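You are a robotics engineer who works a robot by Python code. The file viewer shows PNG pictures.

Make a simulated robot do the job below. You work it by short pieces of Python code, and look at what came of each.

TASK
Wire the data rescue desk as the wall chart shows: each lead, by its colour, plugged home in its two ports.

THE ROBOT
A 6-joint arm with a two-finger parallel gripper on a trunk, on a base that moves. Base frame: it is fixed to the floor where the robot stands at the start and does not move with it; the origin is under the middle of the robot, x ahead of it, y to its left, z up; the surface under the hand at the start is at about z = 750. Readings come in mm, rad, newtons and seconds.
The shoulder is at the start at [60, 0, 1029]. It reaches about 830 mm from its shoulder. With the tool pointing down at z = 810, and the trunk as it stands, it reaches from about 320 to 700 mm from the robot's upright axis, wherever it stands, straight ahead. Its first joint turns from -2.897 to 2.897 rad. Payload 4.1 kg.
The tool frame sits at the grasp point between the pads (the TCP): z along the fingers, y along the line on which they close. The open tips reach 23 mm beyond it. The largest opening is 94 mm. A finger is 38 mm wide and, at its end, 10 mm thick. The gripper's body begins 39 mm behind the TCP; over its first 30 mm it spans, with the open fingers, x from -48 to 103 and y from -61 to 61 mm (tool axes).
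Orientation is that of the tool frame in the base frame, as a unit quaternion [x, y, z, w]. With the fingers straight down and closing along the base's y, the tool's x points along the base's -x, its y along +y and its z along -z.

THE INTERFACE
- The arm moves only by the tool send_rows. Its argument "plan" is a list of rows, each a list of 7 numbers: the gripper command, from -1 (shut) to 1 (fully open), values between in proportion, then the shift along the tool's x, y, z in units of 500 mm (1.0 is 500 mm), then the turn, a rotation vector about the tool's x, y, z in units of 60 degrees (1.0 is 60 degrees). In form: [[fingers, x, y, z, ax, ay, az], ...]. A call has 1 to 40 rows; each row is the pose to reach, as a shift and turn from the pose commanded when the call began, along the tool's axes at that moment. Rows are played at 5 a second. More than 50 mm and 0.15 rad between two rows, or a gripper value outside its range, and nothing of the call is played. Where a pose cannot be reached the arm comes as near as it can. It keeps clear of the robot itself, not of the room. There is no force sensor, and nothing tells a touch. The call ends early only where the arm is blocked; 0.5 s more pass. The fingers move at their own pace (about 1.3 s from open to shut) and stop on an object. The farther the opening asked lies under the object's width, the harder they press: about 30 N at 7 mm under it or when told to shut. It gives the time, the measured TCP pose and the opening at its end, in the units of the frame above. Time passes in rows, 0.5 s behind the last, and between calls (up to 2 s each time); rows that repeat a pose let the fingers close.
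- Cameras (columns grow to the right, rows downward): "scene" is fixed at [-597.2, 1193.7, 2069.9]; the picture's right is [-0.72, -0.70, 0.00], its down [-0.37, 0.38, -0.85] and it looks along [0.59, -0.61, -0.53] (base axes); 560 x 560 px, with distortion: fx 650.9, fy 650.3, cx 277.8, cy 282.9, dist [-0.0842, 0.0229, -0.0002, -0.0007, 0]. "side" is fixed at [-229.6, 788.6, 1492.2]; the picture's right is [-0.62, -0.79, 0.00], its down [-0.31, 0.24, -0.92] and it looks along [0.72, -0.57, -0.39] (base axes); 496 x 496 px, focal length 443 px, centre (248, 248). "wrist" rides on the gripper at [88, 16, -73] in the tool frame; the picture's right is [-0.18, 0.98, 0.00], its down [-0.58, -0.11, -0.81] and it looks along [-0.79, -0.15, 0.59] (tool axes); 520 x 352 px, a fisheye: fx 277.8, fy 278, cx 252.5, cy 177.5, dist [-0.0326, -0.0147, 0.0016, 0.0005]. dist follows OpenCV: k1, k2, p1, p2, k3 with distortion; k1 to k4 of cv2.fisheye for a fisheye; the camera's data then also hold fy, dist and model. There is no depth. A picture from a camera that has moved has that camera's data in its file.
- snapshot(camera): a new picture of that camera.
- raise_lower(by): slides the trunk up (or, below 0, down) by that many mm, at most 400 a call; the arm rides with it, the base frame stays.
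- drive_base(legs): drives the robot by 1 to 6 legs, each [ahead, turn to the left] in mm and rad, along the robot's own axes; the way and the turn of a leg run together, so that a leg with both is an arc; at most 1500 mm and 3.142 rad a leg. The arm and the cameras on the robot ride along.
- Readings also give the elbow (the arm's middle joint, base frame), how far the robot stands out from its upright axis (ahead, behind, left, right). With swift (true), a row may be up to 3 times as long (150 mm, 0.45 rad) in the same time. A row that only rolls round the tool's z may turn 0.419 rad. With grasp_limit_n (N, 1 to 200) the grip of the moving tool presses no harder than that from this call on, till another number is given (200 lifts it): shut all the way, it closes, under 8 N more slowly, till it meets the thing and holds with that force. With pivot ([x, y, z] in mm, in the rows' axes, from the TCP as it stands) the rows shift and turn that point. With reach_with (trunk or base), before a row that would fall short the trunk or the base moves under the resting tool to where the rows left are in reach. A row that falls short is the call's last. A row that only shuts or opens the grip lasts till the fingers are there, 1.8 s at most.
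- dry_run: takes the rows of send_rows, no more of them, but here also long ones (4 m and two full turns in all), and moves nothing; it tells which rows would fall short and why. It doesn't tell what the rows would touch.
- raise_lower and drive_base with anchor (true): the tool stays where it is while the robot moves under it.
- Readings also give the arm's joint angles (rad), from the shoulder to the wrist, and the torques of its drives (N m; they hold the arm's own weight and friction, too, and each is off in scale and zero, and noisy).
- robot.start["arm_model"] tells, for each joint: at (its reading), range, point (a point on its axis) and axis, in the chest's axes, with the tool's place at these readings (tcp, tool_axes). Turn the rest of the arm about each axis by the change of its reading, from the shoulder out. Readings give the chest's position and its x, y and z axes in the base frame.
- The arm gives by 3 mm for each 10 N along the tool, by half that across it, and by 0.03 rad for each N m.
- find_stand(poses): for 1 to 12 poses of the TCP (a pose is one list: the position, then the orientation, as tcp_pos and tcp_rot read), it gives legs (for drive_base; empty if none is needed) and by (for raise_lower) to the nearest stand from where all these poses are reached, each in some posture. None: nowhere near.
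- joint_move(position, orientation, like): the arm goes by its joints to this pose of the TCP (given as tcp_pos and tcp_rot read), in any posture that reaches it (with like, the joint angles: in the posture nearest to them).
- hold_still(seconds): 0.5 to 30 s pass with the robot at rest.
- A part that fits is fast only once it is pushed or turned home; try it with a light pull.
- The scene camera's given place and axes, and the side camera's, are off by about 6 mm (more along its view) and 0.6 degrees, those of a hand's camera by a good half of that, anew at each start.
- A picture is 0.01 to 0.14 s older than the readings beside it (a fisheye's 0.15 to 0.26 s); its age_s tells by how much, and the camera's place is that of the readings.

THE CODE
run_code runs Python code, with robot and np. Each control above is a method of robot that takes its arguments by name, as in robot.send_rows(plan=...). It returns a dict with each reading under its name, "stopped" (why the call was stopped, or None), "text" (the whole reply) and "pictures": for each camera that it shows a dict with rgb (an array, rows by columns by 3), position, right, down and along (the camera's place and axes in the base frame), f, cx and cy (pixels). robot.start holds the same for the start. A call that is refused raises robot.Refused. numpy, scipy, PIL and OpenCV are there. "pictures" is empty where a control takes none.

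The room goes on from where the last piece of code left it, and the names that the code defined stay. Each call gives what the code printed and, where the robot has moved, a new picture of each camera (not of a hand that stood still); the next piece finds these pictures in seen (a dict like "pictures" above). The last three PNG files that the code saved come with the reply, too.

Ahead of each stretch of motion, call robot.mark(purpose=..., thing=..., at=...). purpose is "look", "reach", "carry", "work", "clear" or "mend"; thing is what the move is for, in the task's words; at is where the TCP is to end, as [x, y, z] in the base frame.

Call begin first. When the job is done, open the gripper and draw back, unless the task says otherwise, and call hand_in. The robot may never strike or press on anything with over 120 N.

Request:
begin()

```text
The code runs in /workdir/runs/start0.
time: 0.0
tcp_pos: [296.9, -287.3, 1061.9]
tcp_rot: [0.0, 1.0, 0.0, 0.0]
opening: 93.9
joint angles: [0.878, 0.04, 0.0, 1.939, 0.0, 1.162, -0.878]
joint torques: [0.03, -8.8, -0.17, -7.25, -0.16, 0.04, -0.01]
elbow: [90.0, -37.5, 1339.4]
trunk travel left (down, up): [-459.0, 131.0]
robot x, y, heading: [-1.0, 0.6, 0.003]
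stands out: [350.0, 255.0, 275.0, 347.0]
chest position: [-0.7, 1.1, 1029.3]
chest axes: [[1.0, 0.0, 0.0], [0.0, 1.0, 0.0], [0.0, 0.0, 1.0]]
at 0 s; pictures: scene, wrist, side
```

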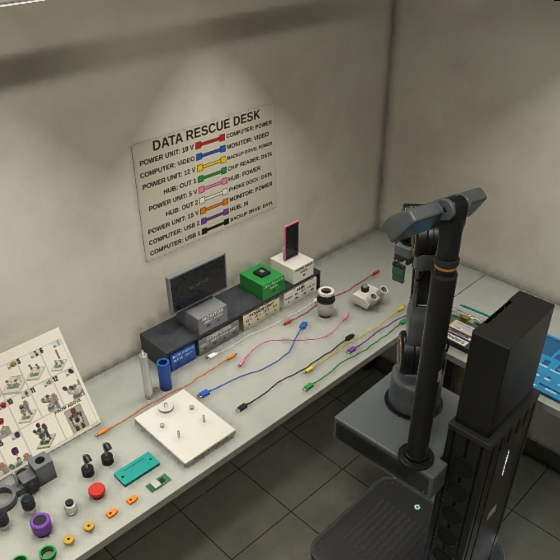

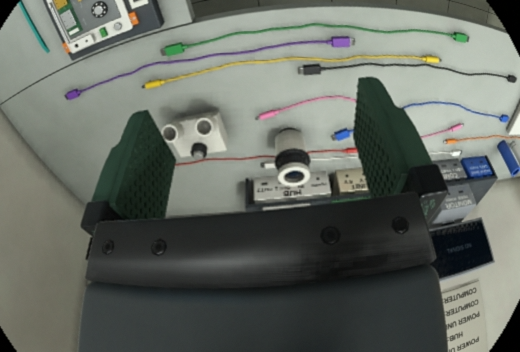

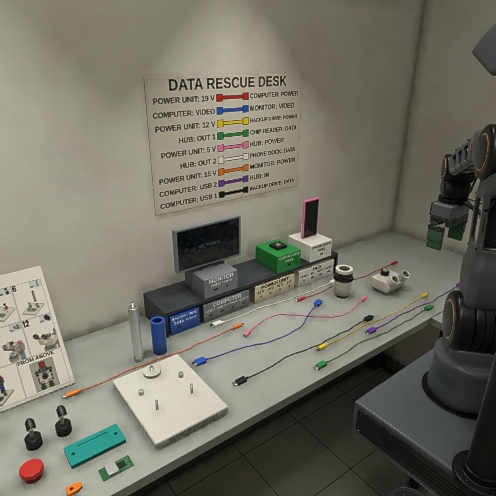

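```python
import numpy as np, cv2, os
from PIL import Image
print(os.getcwd())
print(robot.start.keys())
for k,v in robot.start.items():
    if k not in('pictures',): print(k, v)
P=robot.start['pictures']
for c in P:
    print(c,{k:(v if k!='rgb' else v.shape) for k,v in P[c].items()})
def crop(img,box,s,name):
    x0,y0,x1,y1=box
    im=Image.fromarray(img).crop(box).resize((int((x1-x0)*s),int((y1-y0)*s)),Image.LANCZOS); im.save(name)
crop(P['side']['rgb'],(135,60,315,225),6,'a.png')
crop(P['side']['rgb'],(130,190,350,350),6,'b.png')
crop(P['scene']['rgb'],(130,210,350,390),6,'c.png')
```

```text
/workdir/runs/start0
dict_keys(['stopped', 'text', 'time', 'tcp_pos', 'tcp_rot', 'opening', 'joint angles', 'joint torques', 'elbow', 'trunk travel left (down, up)', 'robot x, y, heading', 'stands out', 'chest position', 'chest axes', 'pictures', 'arm_model'])
stopped None
text time: 0.0
tcp_pos: [296.9, -287.3, 1061.9]
tcp_rot: [0.0, 1.0, 0.0, 0.0]
opening: 93.9
joint angles: [0.878, 0.04, 0.0, 1.939, 0.0, 1.162, -0.878]
joint torques: [0.03, -8.8, -0.17, -7.25, -0.16, 0.04, -0.01]
elbow: [90.0, -37.5, 1339.4]
trunk travel left (down, up): [-459.0, 131.0]
robot x, y, heading: [-1.0, 0.6, 0.003]
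stands out: [350.0, 255.0, 275.0, 347.0]
chest position: [-0.7, 1.1, 1029.3]
chest axes: [[1.0, 0.0, 0.0], [0.0, 1.0, 0.0], [0.0, 0.0, 1.0]]
time 0.0
tcp_pos [296.9, -287.3, 1061.9]
tcp_rot [0.0, 1.0, 0.0, 0.0]
opening 93.9
joint angles [0.878, 0.04, 0.0, 1.939, 0.0, 1.162, -0.878]
joint torques [0.03, -8.8, -0.17, -7.25, -0.16, 0.04, -0.01]
elbow [90.0, -37.5, 1339.4]
trunk travel left (down, up) [-459.0, 131.0]
robot x, y, heading [-1.0, 0.6, 0.003]
stands out [350.0, 255.0, 275.0, 347.0]
chest position [-0.7, 1.1, 1029.3]
chest axes [[1.0, 0.0, 0.0], [0.0, 1.0, 0.0], [0.0, 0.0, 1.0]]
arm_model {'at': [0.8786, 0.03944, 0.0, 1.93976, 0.0, 1.16239, -0.87842], 'range': [[-2.86234, 2.86234], [-1.46608, 2.05949], [0.0, 0.0], [0.03491, 2.56563], [-2.86234, 2.86234], [-2.00713, 2.00713], [-3.00197, 3.00197]], 'point': [[60.0, 0.0, -160.8], [60.0, 0.0, 0.1], [62.4, -2.8, 93.6], [91.0, -37.3, 310.6], [163.3, -124.6, 301.0], [297.5, -286.4, 210.0], [297.5, -286.4, 140.0]], 'axis': [[0.0, 0.0, -1.0], [0.7698, 0.6383, 0.0], [0.0, 0.0, 0.0], [0.7698, 0.6383, 0.0], [0.5857, -0.7065, -0.3972], [0.7698, 0.6383, -0.0001], [-0.0001, -0.0001, -1.0]], 'slides': [False, False, False, False, False, False, False], 'tcp': [297.5, -286.4, 33.0], 'tool_axes': [[-1.0, 0.0001, 0.0001], [0.0001, 1.0, -0.0001], [-0.0001, -0.0001, -1.0]]}
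scene {'position': array([-597.2, 1193.7, 2069.9]), 'right': array([-0.7174, -0.6967,  0.    ]), 'down': array([-0.3686,  0.3796, -0.8486]), 'along': array([ 0.5912, -0.6087, -0.5291]), 'f': 650.9, 'cx': 277.8, 'cy': 282.9, 'fy': 650.3, 'dist': array([-0.0842,  0.0229, -0.0002, -0.0007,  0.    ]), 'model': 'radial', 'age_s': 0.06, 'rgb': (560, 560, 3)}
wrist {'position': array([ 209.2, -268.7, 1135.2]), 'right': array([ 0.1842,  0.9829, -0.    ]), 'down': array([ 0.5797, -0.1086,  0.8075]), 'along': array([ 0.7937, -0.1488, -0.5898]), 'f': 277.8, 'cx': 252.5, 'cy': 177.5, 'fy': 278.0, 'dist': array([-0.0326, -0.0147,  0.0016,  0.0005]), 'model': 'fisheye', 'age_s': 0.239, 'rgb': (352, 520, 3)}
side {'position': array([-229.6,  788.6, 1492.2]), 'right': array([-0.6159, -0.7879,  0.    ]), 'down': array([-0.3109,  0.243 , -0.9189]), 'along': array([ 0.7239, -0.5659, -0.3946]), 'f': 442.7, 'cx': 248.0, 'cy': 248.0, 'age_s': 0.109, 'rgb': (496, 496, 3)}
at 0 s; pictures: a.png, b.png, c.png
```

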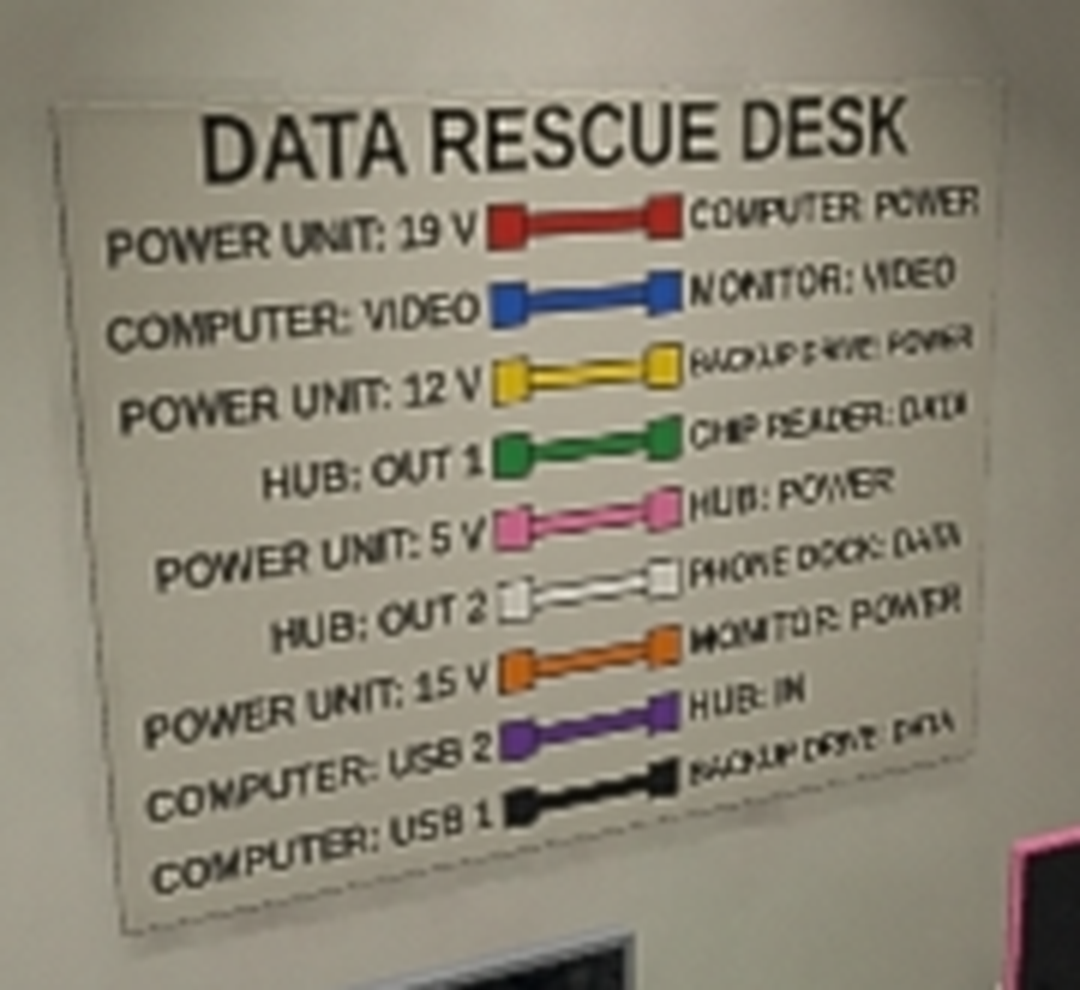

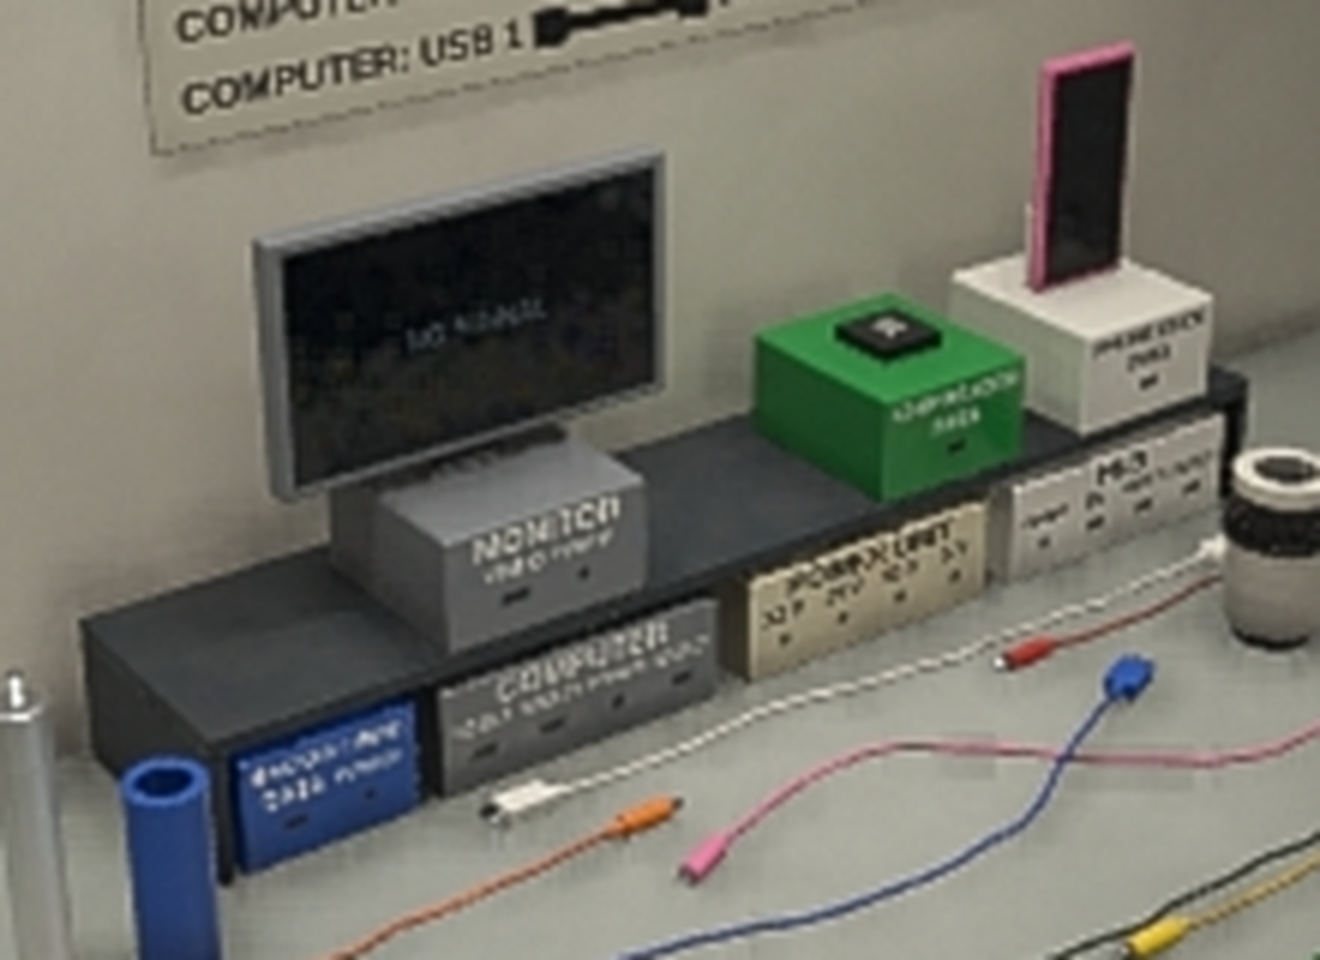

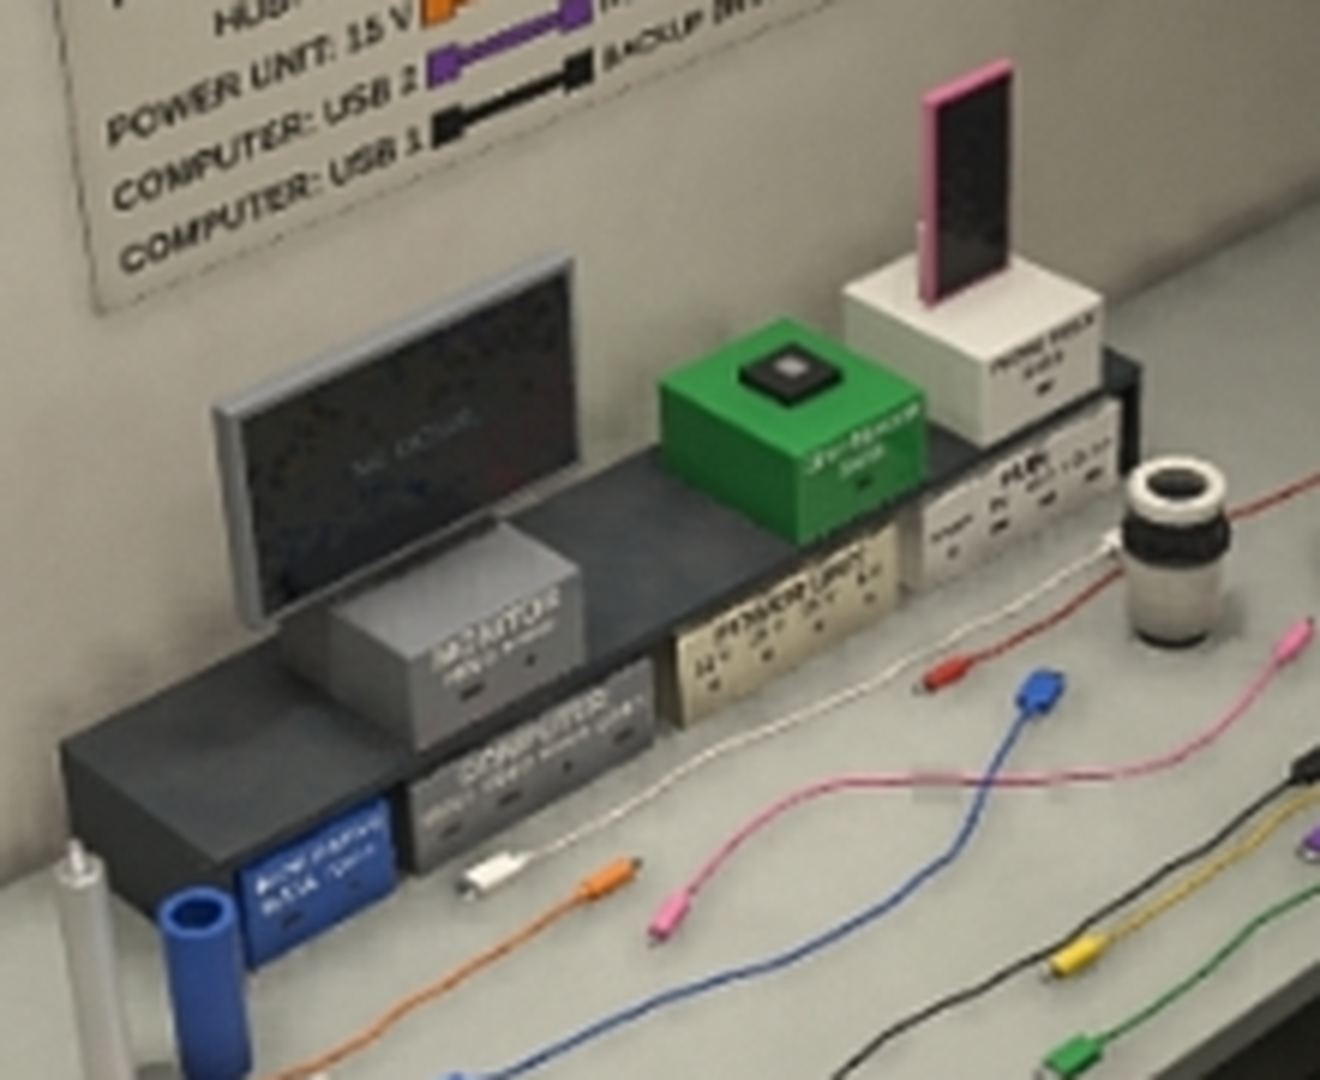

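```python
import time
from scipy.spatial.transform import Rotation as Rot
from scipy.optimize import least_squares
def camK(c):
    return np.array([[c['f'],0,c['cx']],[0,c.get('fy',c['f']),c['cy']],[0,0,1.]])
def camR(c): return np.array([c['right'],c['down'],c['along']],float)
def proj(c,X):
    X=np.atleast_2d(np.array(X,float)); Y=(X-c['position'])@camR(c).T
    m=c.get('model'); fx=c['f']; fy=c.get('fy',fx)
    if m=='fisheye':
        r=np.hypot(Y[:,0],Y[:,1]); th=np.arctan2(r,Y[:,2]); k=c['dist']
        td=th*(1+k[0]*th**2+k[1]*th**4+k[2]*th**6+k[3]*th**8)
        s=td/np.maximum(r,1e-9); return np.c_[fx*Y[:,0]*s+c['cx'],fy*Y[:,1]*s+c['cy']]
    x=Y[:,0]/Y[:,2]; y=Y[:,1]/Y[:,2]
    if m=='radial':
        k1,k2,p1,p2,k3=c['dist']; r2=x*x+y*y; g=1+k1*r2+k2*r2*r2+k3*r2**3
        x,y=x*g+2*p1*x*y+p2*(r2+2*x*x), y*g+p1*(r2+2*y*y)+2*p2*x*y
    return np.c_[fx*x+c['cx'],fy*y+c['cy']]
def ray(c,uv):
    uv=np.atleast_2d(np.array(uv,float)); m=c.get('model'); fx=c['f']; fy=c.get('fy',fx)
    x=(uv[:,0]-c['cx'])/fx; y=(uv[:,1]-c['cy'])/fy
    if m=='fisheye':
        td=np.hypot(x,y); th=td.copy(); k=c['dist']
        for i in range(20):
            f=th*(1+k[0]*th**2+k[1]*th**4+k[2]*th**6+k[3]*th**8)-td
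            th-=f/(1+3*k[0]*th**2+5*k[1]*th**4+7*k[2]*th**6+9*k[3]*th**8)
        s=np.sin(th)/np.maximum(td,1e-9); d=np.c_[x*s,y*s,np.cos(th)]
    elif m=='radial':
        p=cv2.undistortPoints(uv.reshape(-1,1,2),camK(c),np.array(c['dist'],float)).reshape(-1,2); d=np.c_[p,np.ones(len(p))]
    else: d=np.c_[x,y,np.ones(len(x))]
    d=d@camR(c); return d/np.linalg.norm(d,axis=1,keepdims=True)
def onplane(c,uv,ax,val):
    d=ray(c,uv); t=(val-c['position'][ax])/d[:,ax]; return c['position']+d*t[:,None]
def tri(obs):
    A=np.zeros((3,3)); b=np.zeros(3)
    for c,uv in obs:
        d=ray(c,uv)[0]; M=np.eye(3)-np.outer(d,d); A+=M; b+=M@c['position']
    X=np.linalg.solve(A,b); return X,[np.round(proj(c,X)[0]-uv,1) for c,uv in obs]
def avg(cam,n=8):
    ims=[]
    for i in range(n):
        r=robot.snapshot(camera=cam); c=r['pictures'][cam]; ims.append(c['rgb'].astype(np.float32))
    c=dict(c); c['rgb']=np.clip(np.mean(ims,0)+.5,0,255).astype(np.uint8); c['rgbf']=np.mean(ims,0); return c
t=time.time()
S0=avg('scene');D0=avg('side');W0=avg('wrist')
print(time.time()-t)
def rectify(c,origin,ex,ey,w,h,s):
    # origin top-left 3D, ex,ey unit dirs, w,h mm, s px/mm
    u,v=np.meshgrid(np.arange(int(w*s))/s,np.arange(int(h*s))/s)
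    X=np.array(origin,float)+u[...,None]*np.array(ex,float)+v[...,None]*np.array(ey,float)
    uv=proj(c,X.reshape(-1,3)).reshape(u.shape+(2,)).astype(np.float32)
    return cv2.remap(c['rgb'],uv[...,0],uv[...,1],cv2.INTER_CUBIC)
def topview(c,z=753,x0=250,x1=900,y0=-800,y1=700,s=1.0,grid=50):
    im=rectify(c,[x1,y1,z],[0,-1,0],[-1,0,0],y1-y0,x1-x0,s).copy()
    if grid:
      for x in np.arange(np.ceil(x0/grid)*grid,x1+1,grid):
        v=int((x1-x)*s); cv2.line(im,(0,v),(12,v),(255,255,0),1); cv2.putText(im,str(int(x)),(12,v+4),0,.35,(255,255,0),1)
        for y in np.arange(np.ceil(y0/grid)*grid,y1+1,grid):
            cv2.circle(im,(int((y1-y)*s),v),1,(255,0,0),-1)
      for y in np.arange(np.ceil(y0/grid)*grid,y1+1,grid):
        u=int((y1-y)*s); cv2.line(im,(u,0),(u,12),(255,255,0),1); cv2.putText(im,str(int(y)),(u-12,22),0,.35,(255,255,0),1)
    return im
Image.fromarray(topview(S0)).save('a.png');Image.fromarray(topview(D0)).save('b.png');Image.fromarray(topview(W0)).save('c.png')
```

```text
23.246647596359253
at 0 s; pictures: a.png, b.png, c.png
```

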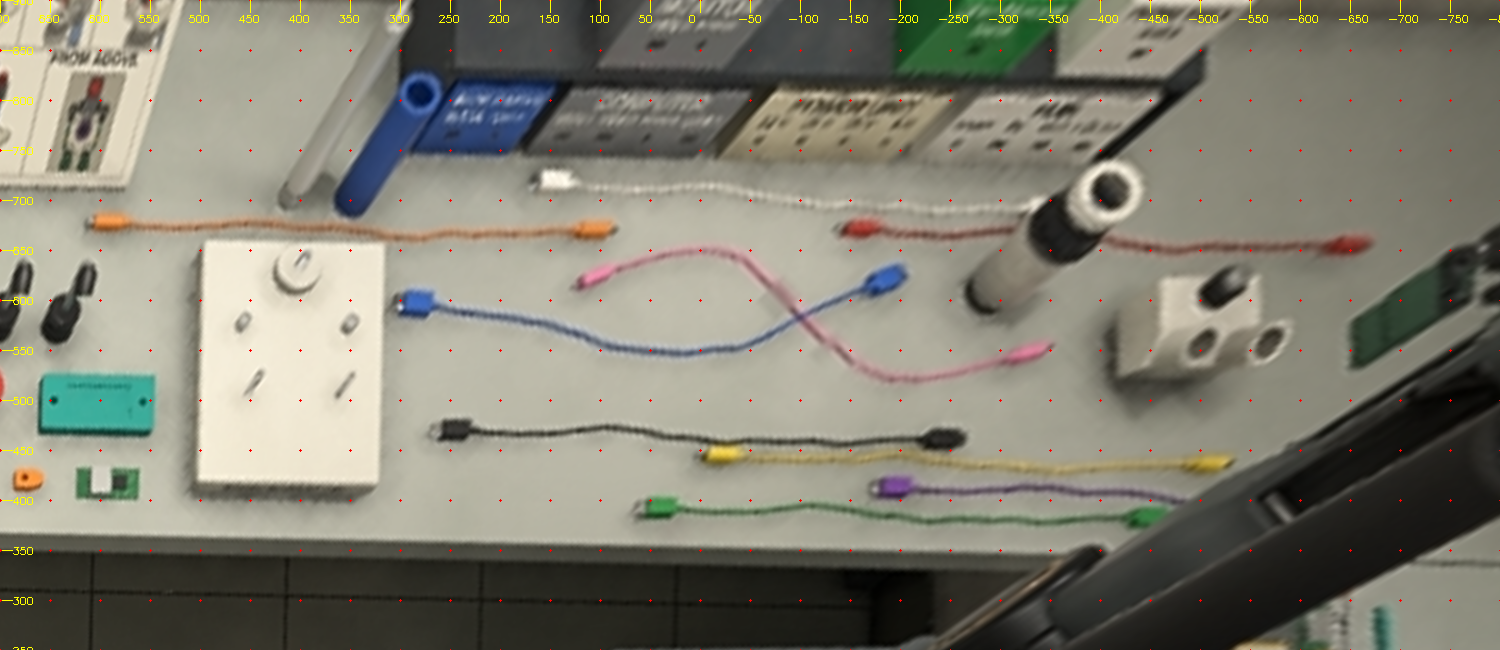

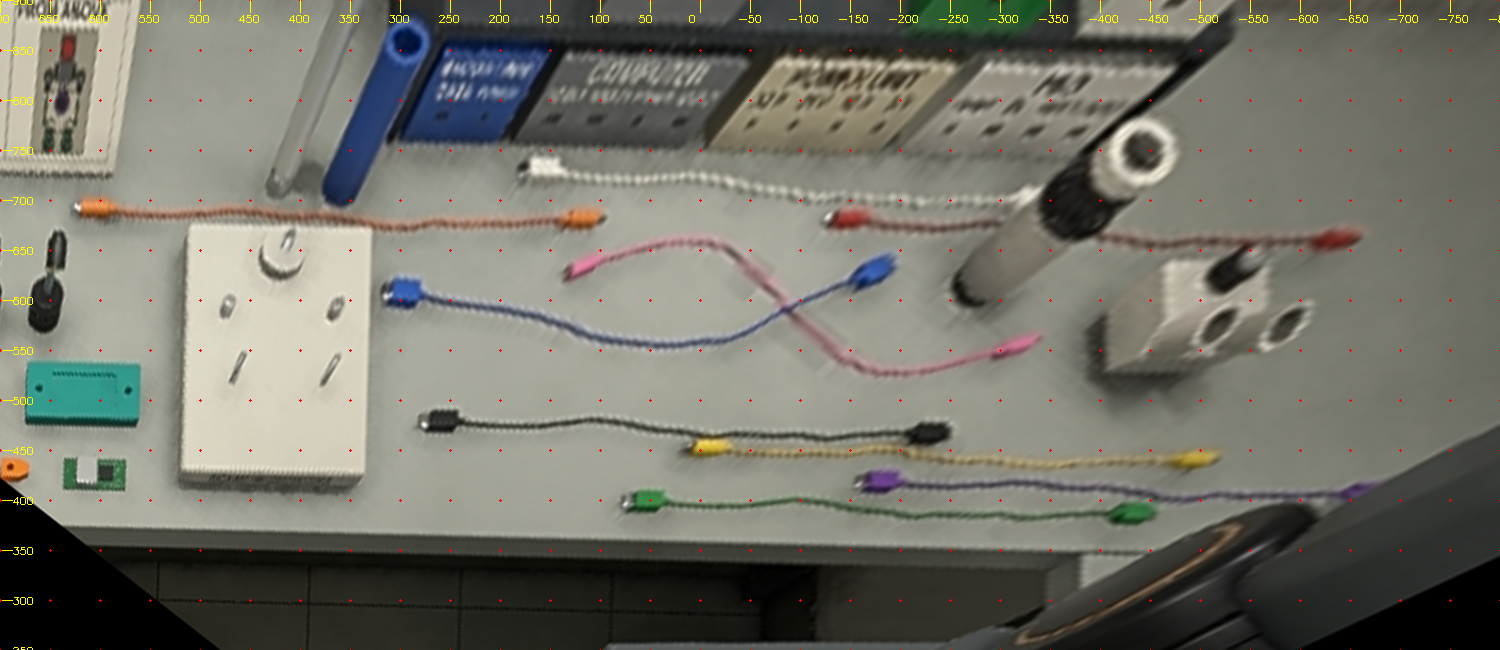

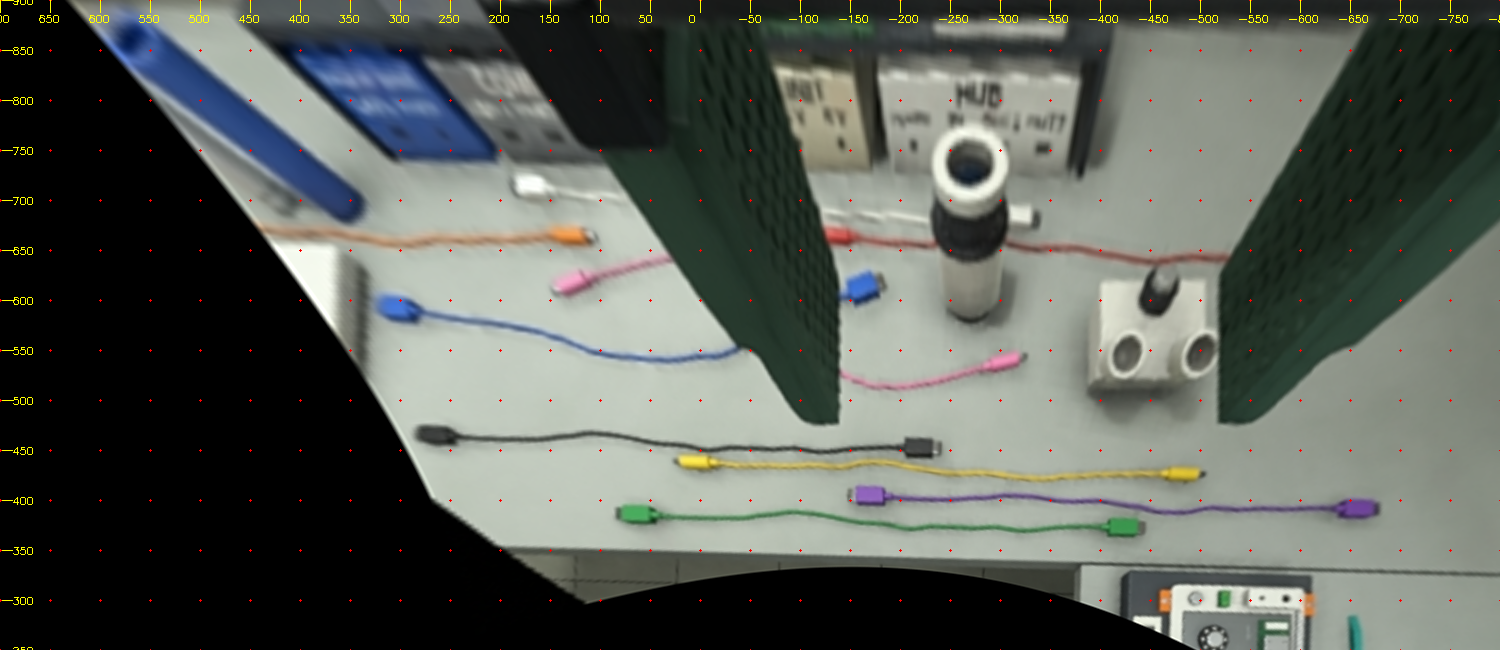

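```python
crop(D0['rgb'],(400,120,496,270),8,'a.png')
crop(W0['rgb'],(0,0,520,352),3,'b.png')
crop(S0['rgb'],(300,170,560,560),3,'c.png')
print(np.std(robot.snapshot(camera='side')['pictures']['side']['rgb'].astype(float)-D0['rgbf']))
```

```text
0.8105999097621293
at 0 s; pictures: a.png, b.png, c.png
```

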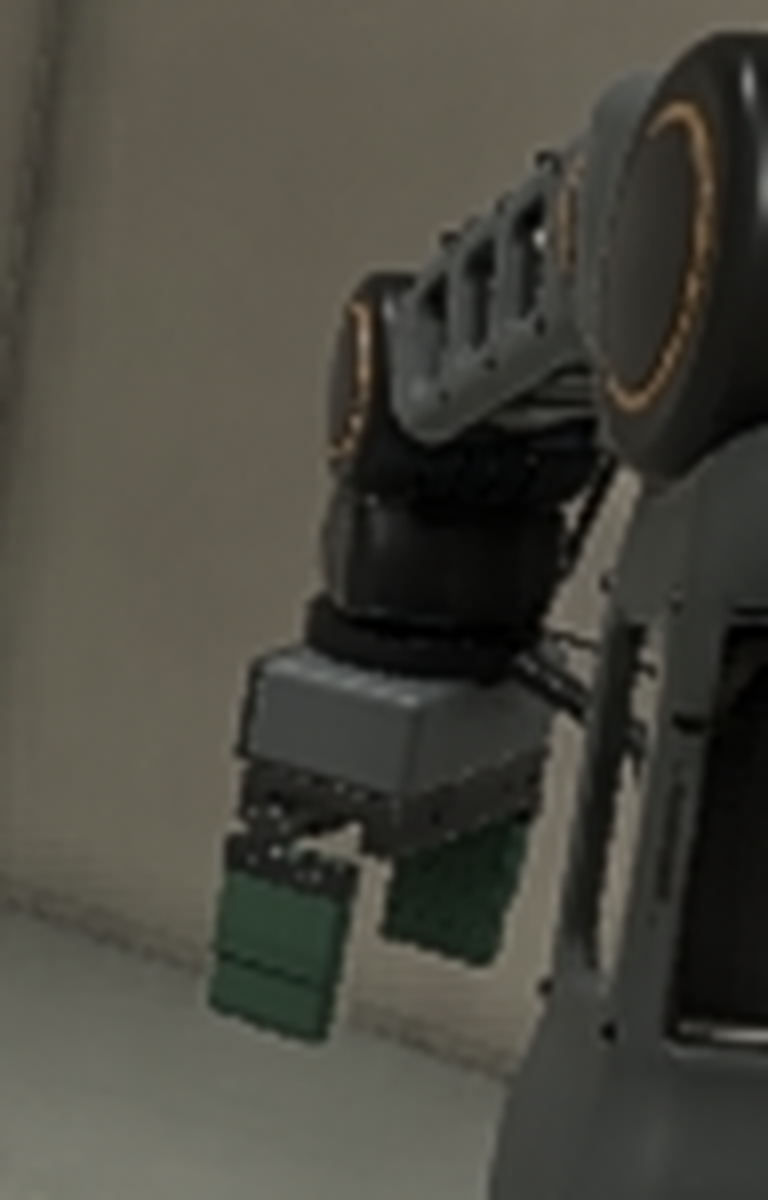

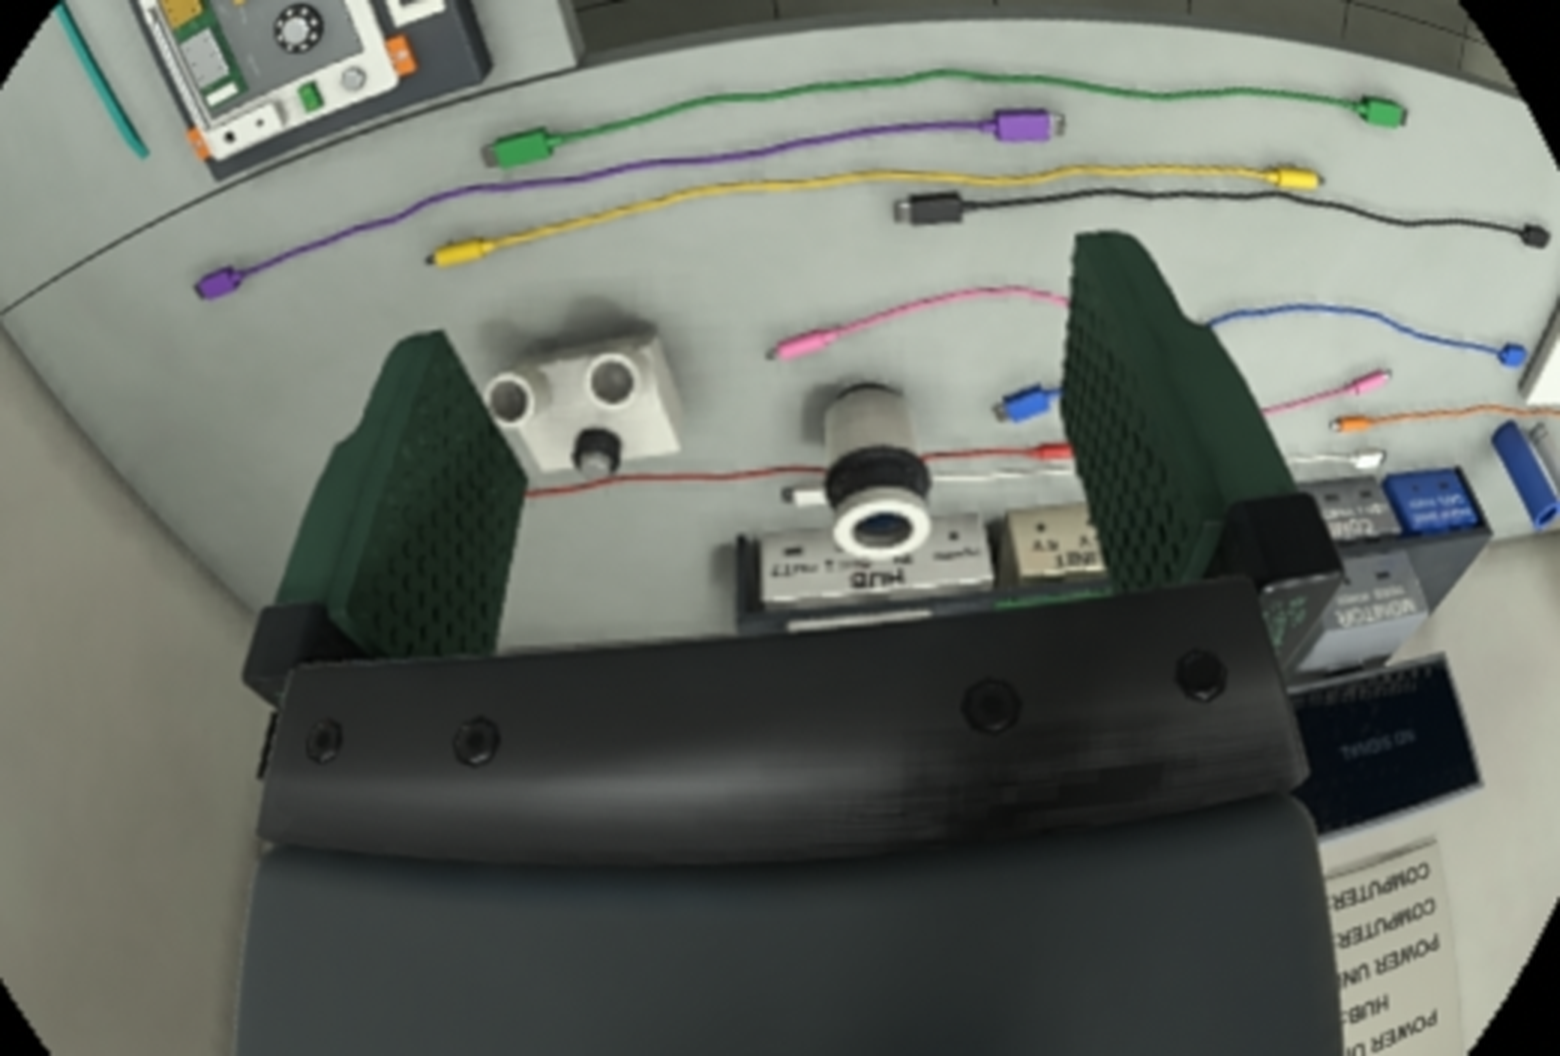

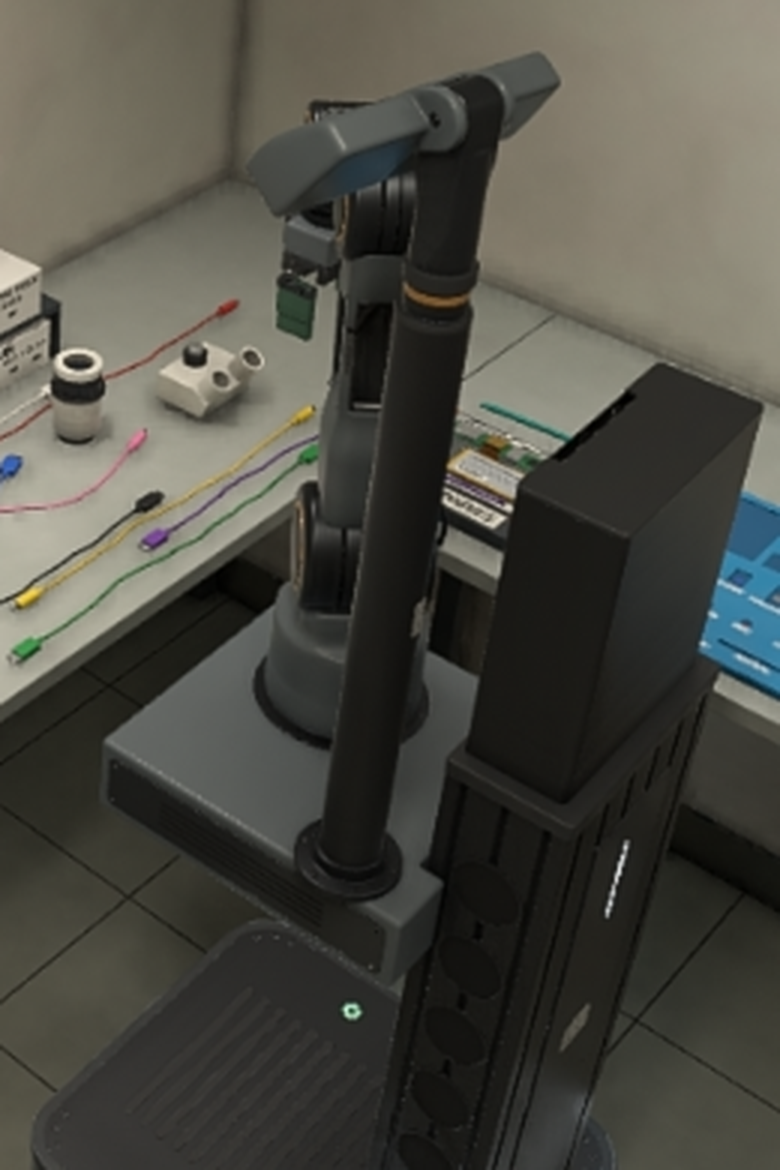

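```python
st=robot.start
def TR(r): return np.array(r['tcp_pos'],float),Rot.from_quat(r['tcp_rot']).as_matrix()
p0,R0=TR(st)
def camtool(c,r):
    p,R=TR(r); d=dict(c); d['position']=R.T@(c['position']-p)
    for k in('right','down','along'): d[k]=R.T@c[k]
    return d
WT=camtool(W0,st); print({k:WT[k] for k in('position','right','down','along')})
def gridlab(im,s,u0,du,v0,dv,step=10,col=(255,255,0)):
    # u = u0+du*px/s
    im=im.copy(); h,w=im.shape[:2]
    us=sorted([u0,u0+du*w/s]); vs=sorted([v0,v0+dv*h/s])
    U=np.arange(np.ceil(us[0]/step)*step,us[1],step); V=np.arange(np.ceil(vs[0]/step)*step,vs[1],step)
    for u in U:
        px=int(round((u-u0)/du*s)); cv2.putText(im,str(int(u)),(px-10,12),0,.36,col,1)
        for v in V: cv2.circle(im,(px,int(round((v-v0)/dv*s))),1,(255,0,0),-1)
    for v in V: cv2.putText(im,str(int(v)),(0,int(round((v-v0)/dv*s))+4),0,.36,col,1)
    return im
def bright(im,g=0.6): return (255*(im/255.)**g).astype(np.uint8)
DT=camtool(D0,st)
a=gridlab(bright(rectify(DT,[-90,58,-180],[1,0,0],[0,0,1],200,230,4)),4,-90,1,-180,1,10)
b=gridlab(bright(rectify(WT,[-50,-47,-50],[1,0,0],[0,0,1],100,100,4)),4,-50,1,-50,1,10)
c=gridlab(bright(rectify(WT,[-50,47,-50],[1,0,0],[0,0,1],100,100,4)),4,-50,1,-50,1,10)
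im=np.zeros((920,1200,3),np.uint8); im[:,:800]=a; im[:400,800:]=b; im[400:800,800:]=c
Image.fromarray(im).save('a.png')
ims=[gridlab(rectify(c,[xx,330,910],[0,-1,0],[0,0,-1],740,180,2),2,330,-1,910,-1,20) for c,xx in((S0,745),(D0,750),(W0,735))]
Image.fromarray(np.vstack(ims)).save('b.png')
```

```text
{'position': array([ 87.7,  18.6, -73.3]), 'right': array([-0.1842,  0.9829,  0.    ]), 'down': array([-0.5797, -0.1086, -0.8075]), 'along': array([-0.7937, -0.1488,  0.5898])}
at 0 s; pictures: a.png, b.png
```

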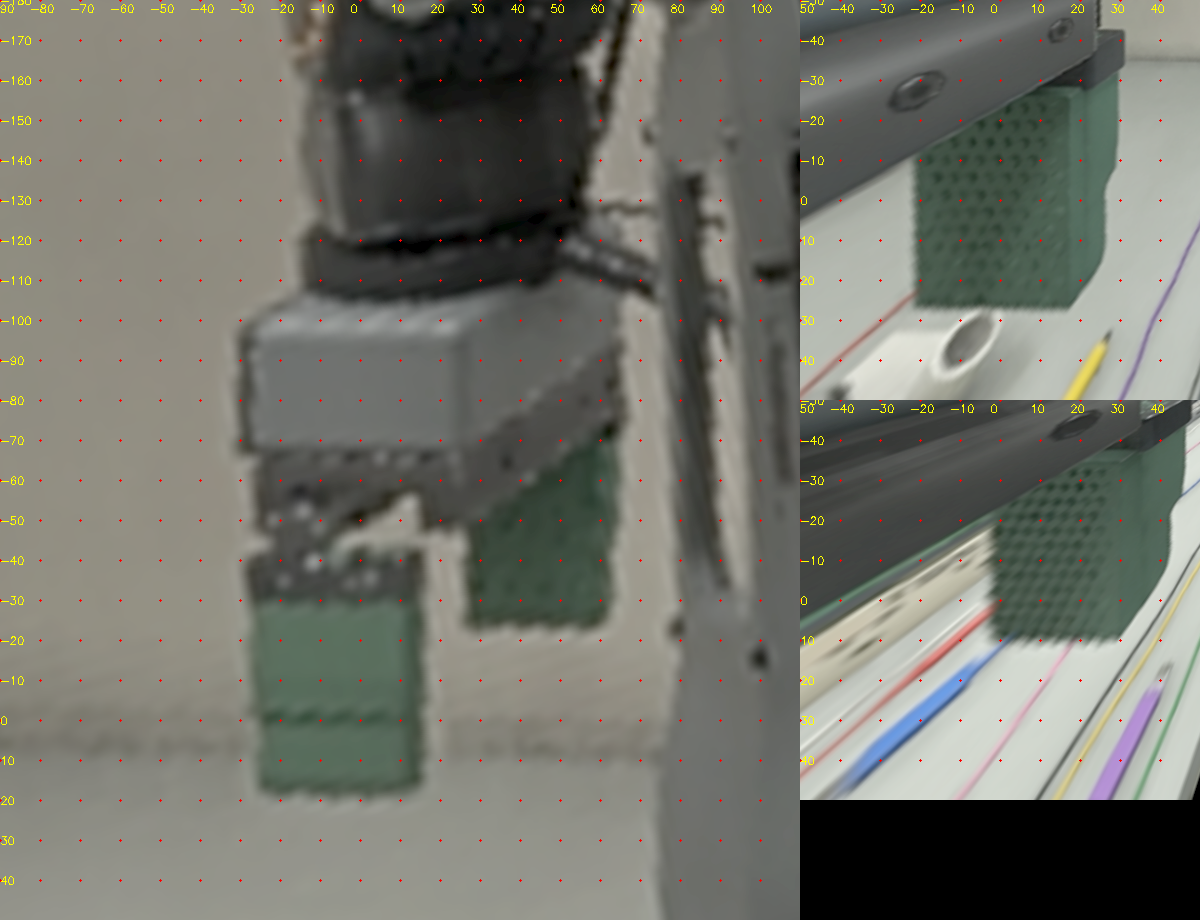

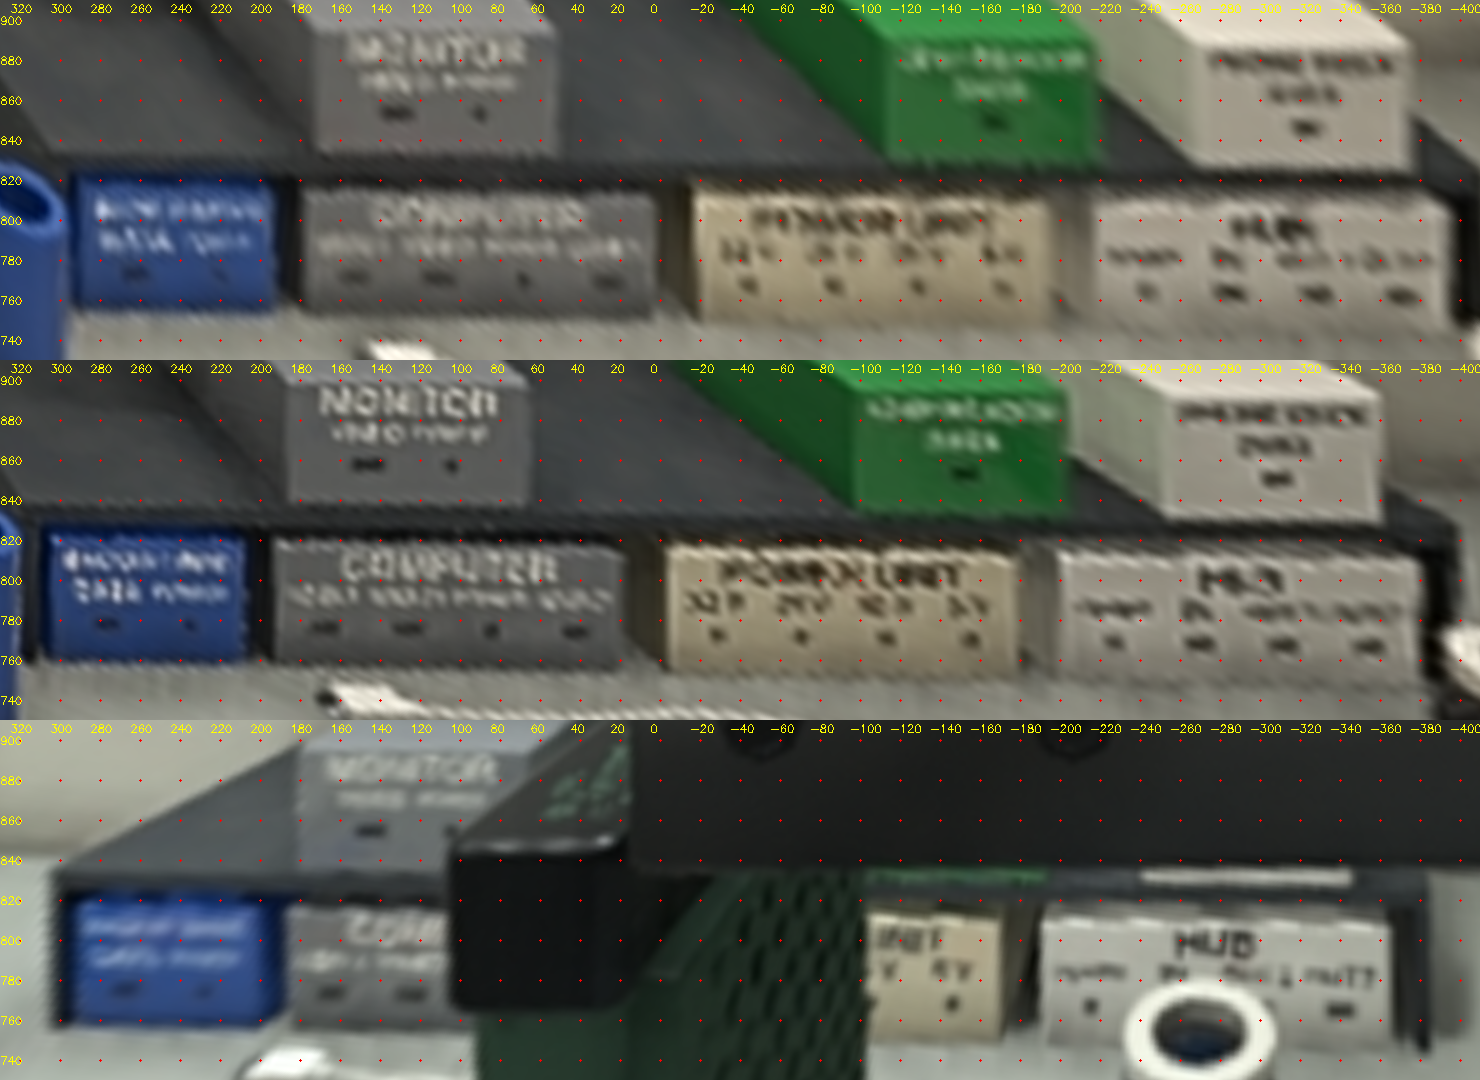

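```python
def zoom(c,box,s,step=10,g=1.0,key='rgb'):
    x0,y0,x1,y1=box; img=c[key] if isinstance(c,dict) else c
    u,v=np.meshgrid(x0+np.arange(int((x1-x0)*s))/s,y0+np.arange(int((y1-y0)*s))/s)
    im=cv2.remap(img,u.astype(np.float32),v.astype(np.float32),cv2.INTER_CUBIC)
    im=np.clip(im,0,255).astype(np.uint8)
    if g!=1: im=bright(im,g)
    return gridlab(im,s,x0,1,y0,1,step) if step else im
def save(n,*ims,v=False):
    if v:
        w=max(i.shape[1] for i in ims); ims=[np.pad(i,((0,4),(0,w-i.shape[1]),(0,0))) for i in ims]; im=np.vstack(ims)
    else:
        h=max(i.shape[0] for i in ims); ims=[np.pad(i,((0,h-i.shape[0]),(0,4),(0,0))) for i in ims]; im=np.hstack(ims)
    Image.fromarray(im).save(n)
save('a.png',zoom(S0,(305,270,395,325),8),zoom(D0,(325,250,420,305),8),v=True)
save('b.png',zoom(W0,(150,95,330,215),7))
save('c.png',zoom(S0,(320,360,480,560),4,20,.7),zoom(D0,(340,340,496,496),4,20,.7))
```

```text
at 0 s; pictures: a.png, b.png, c.png
```

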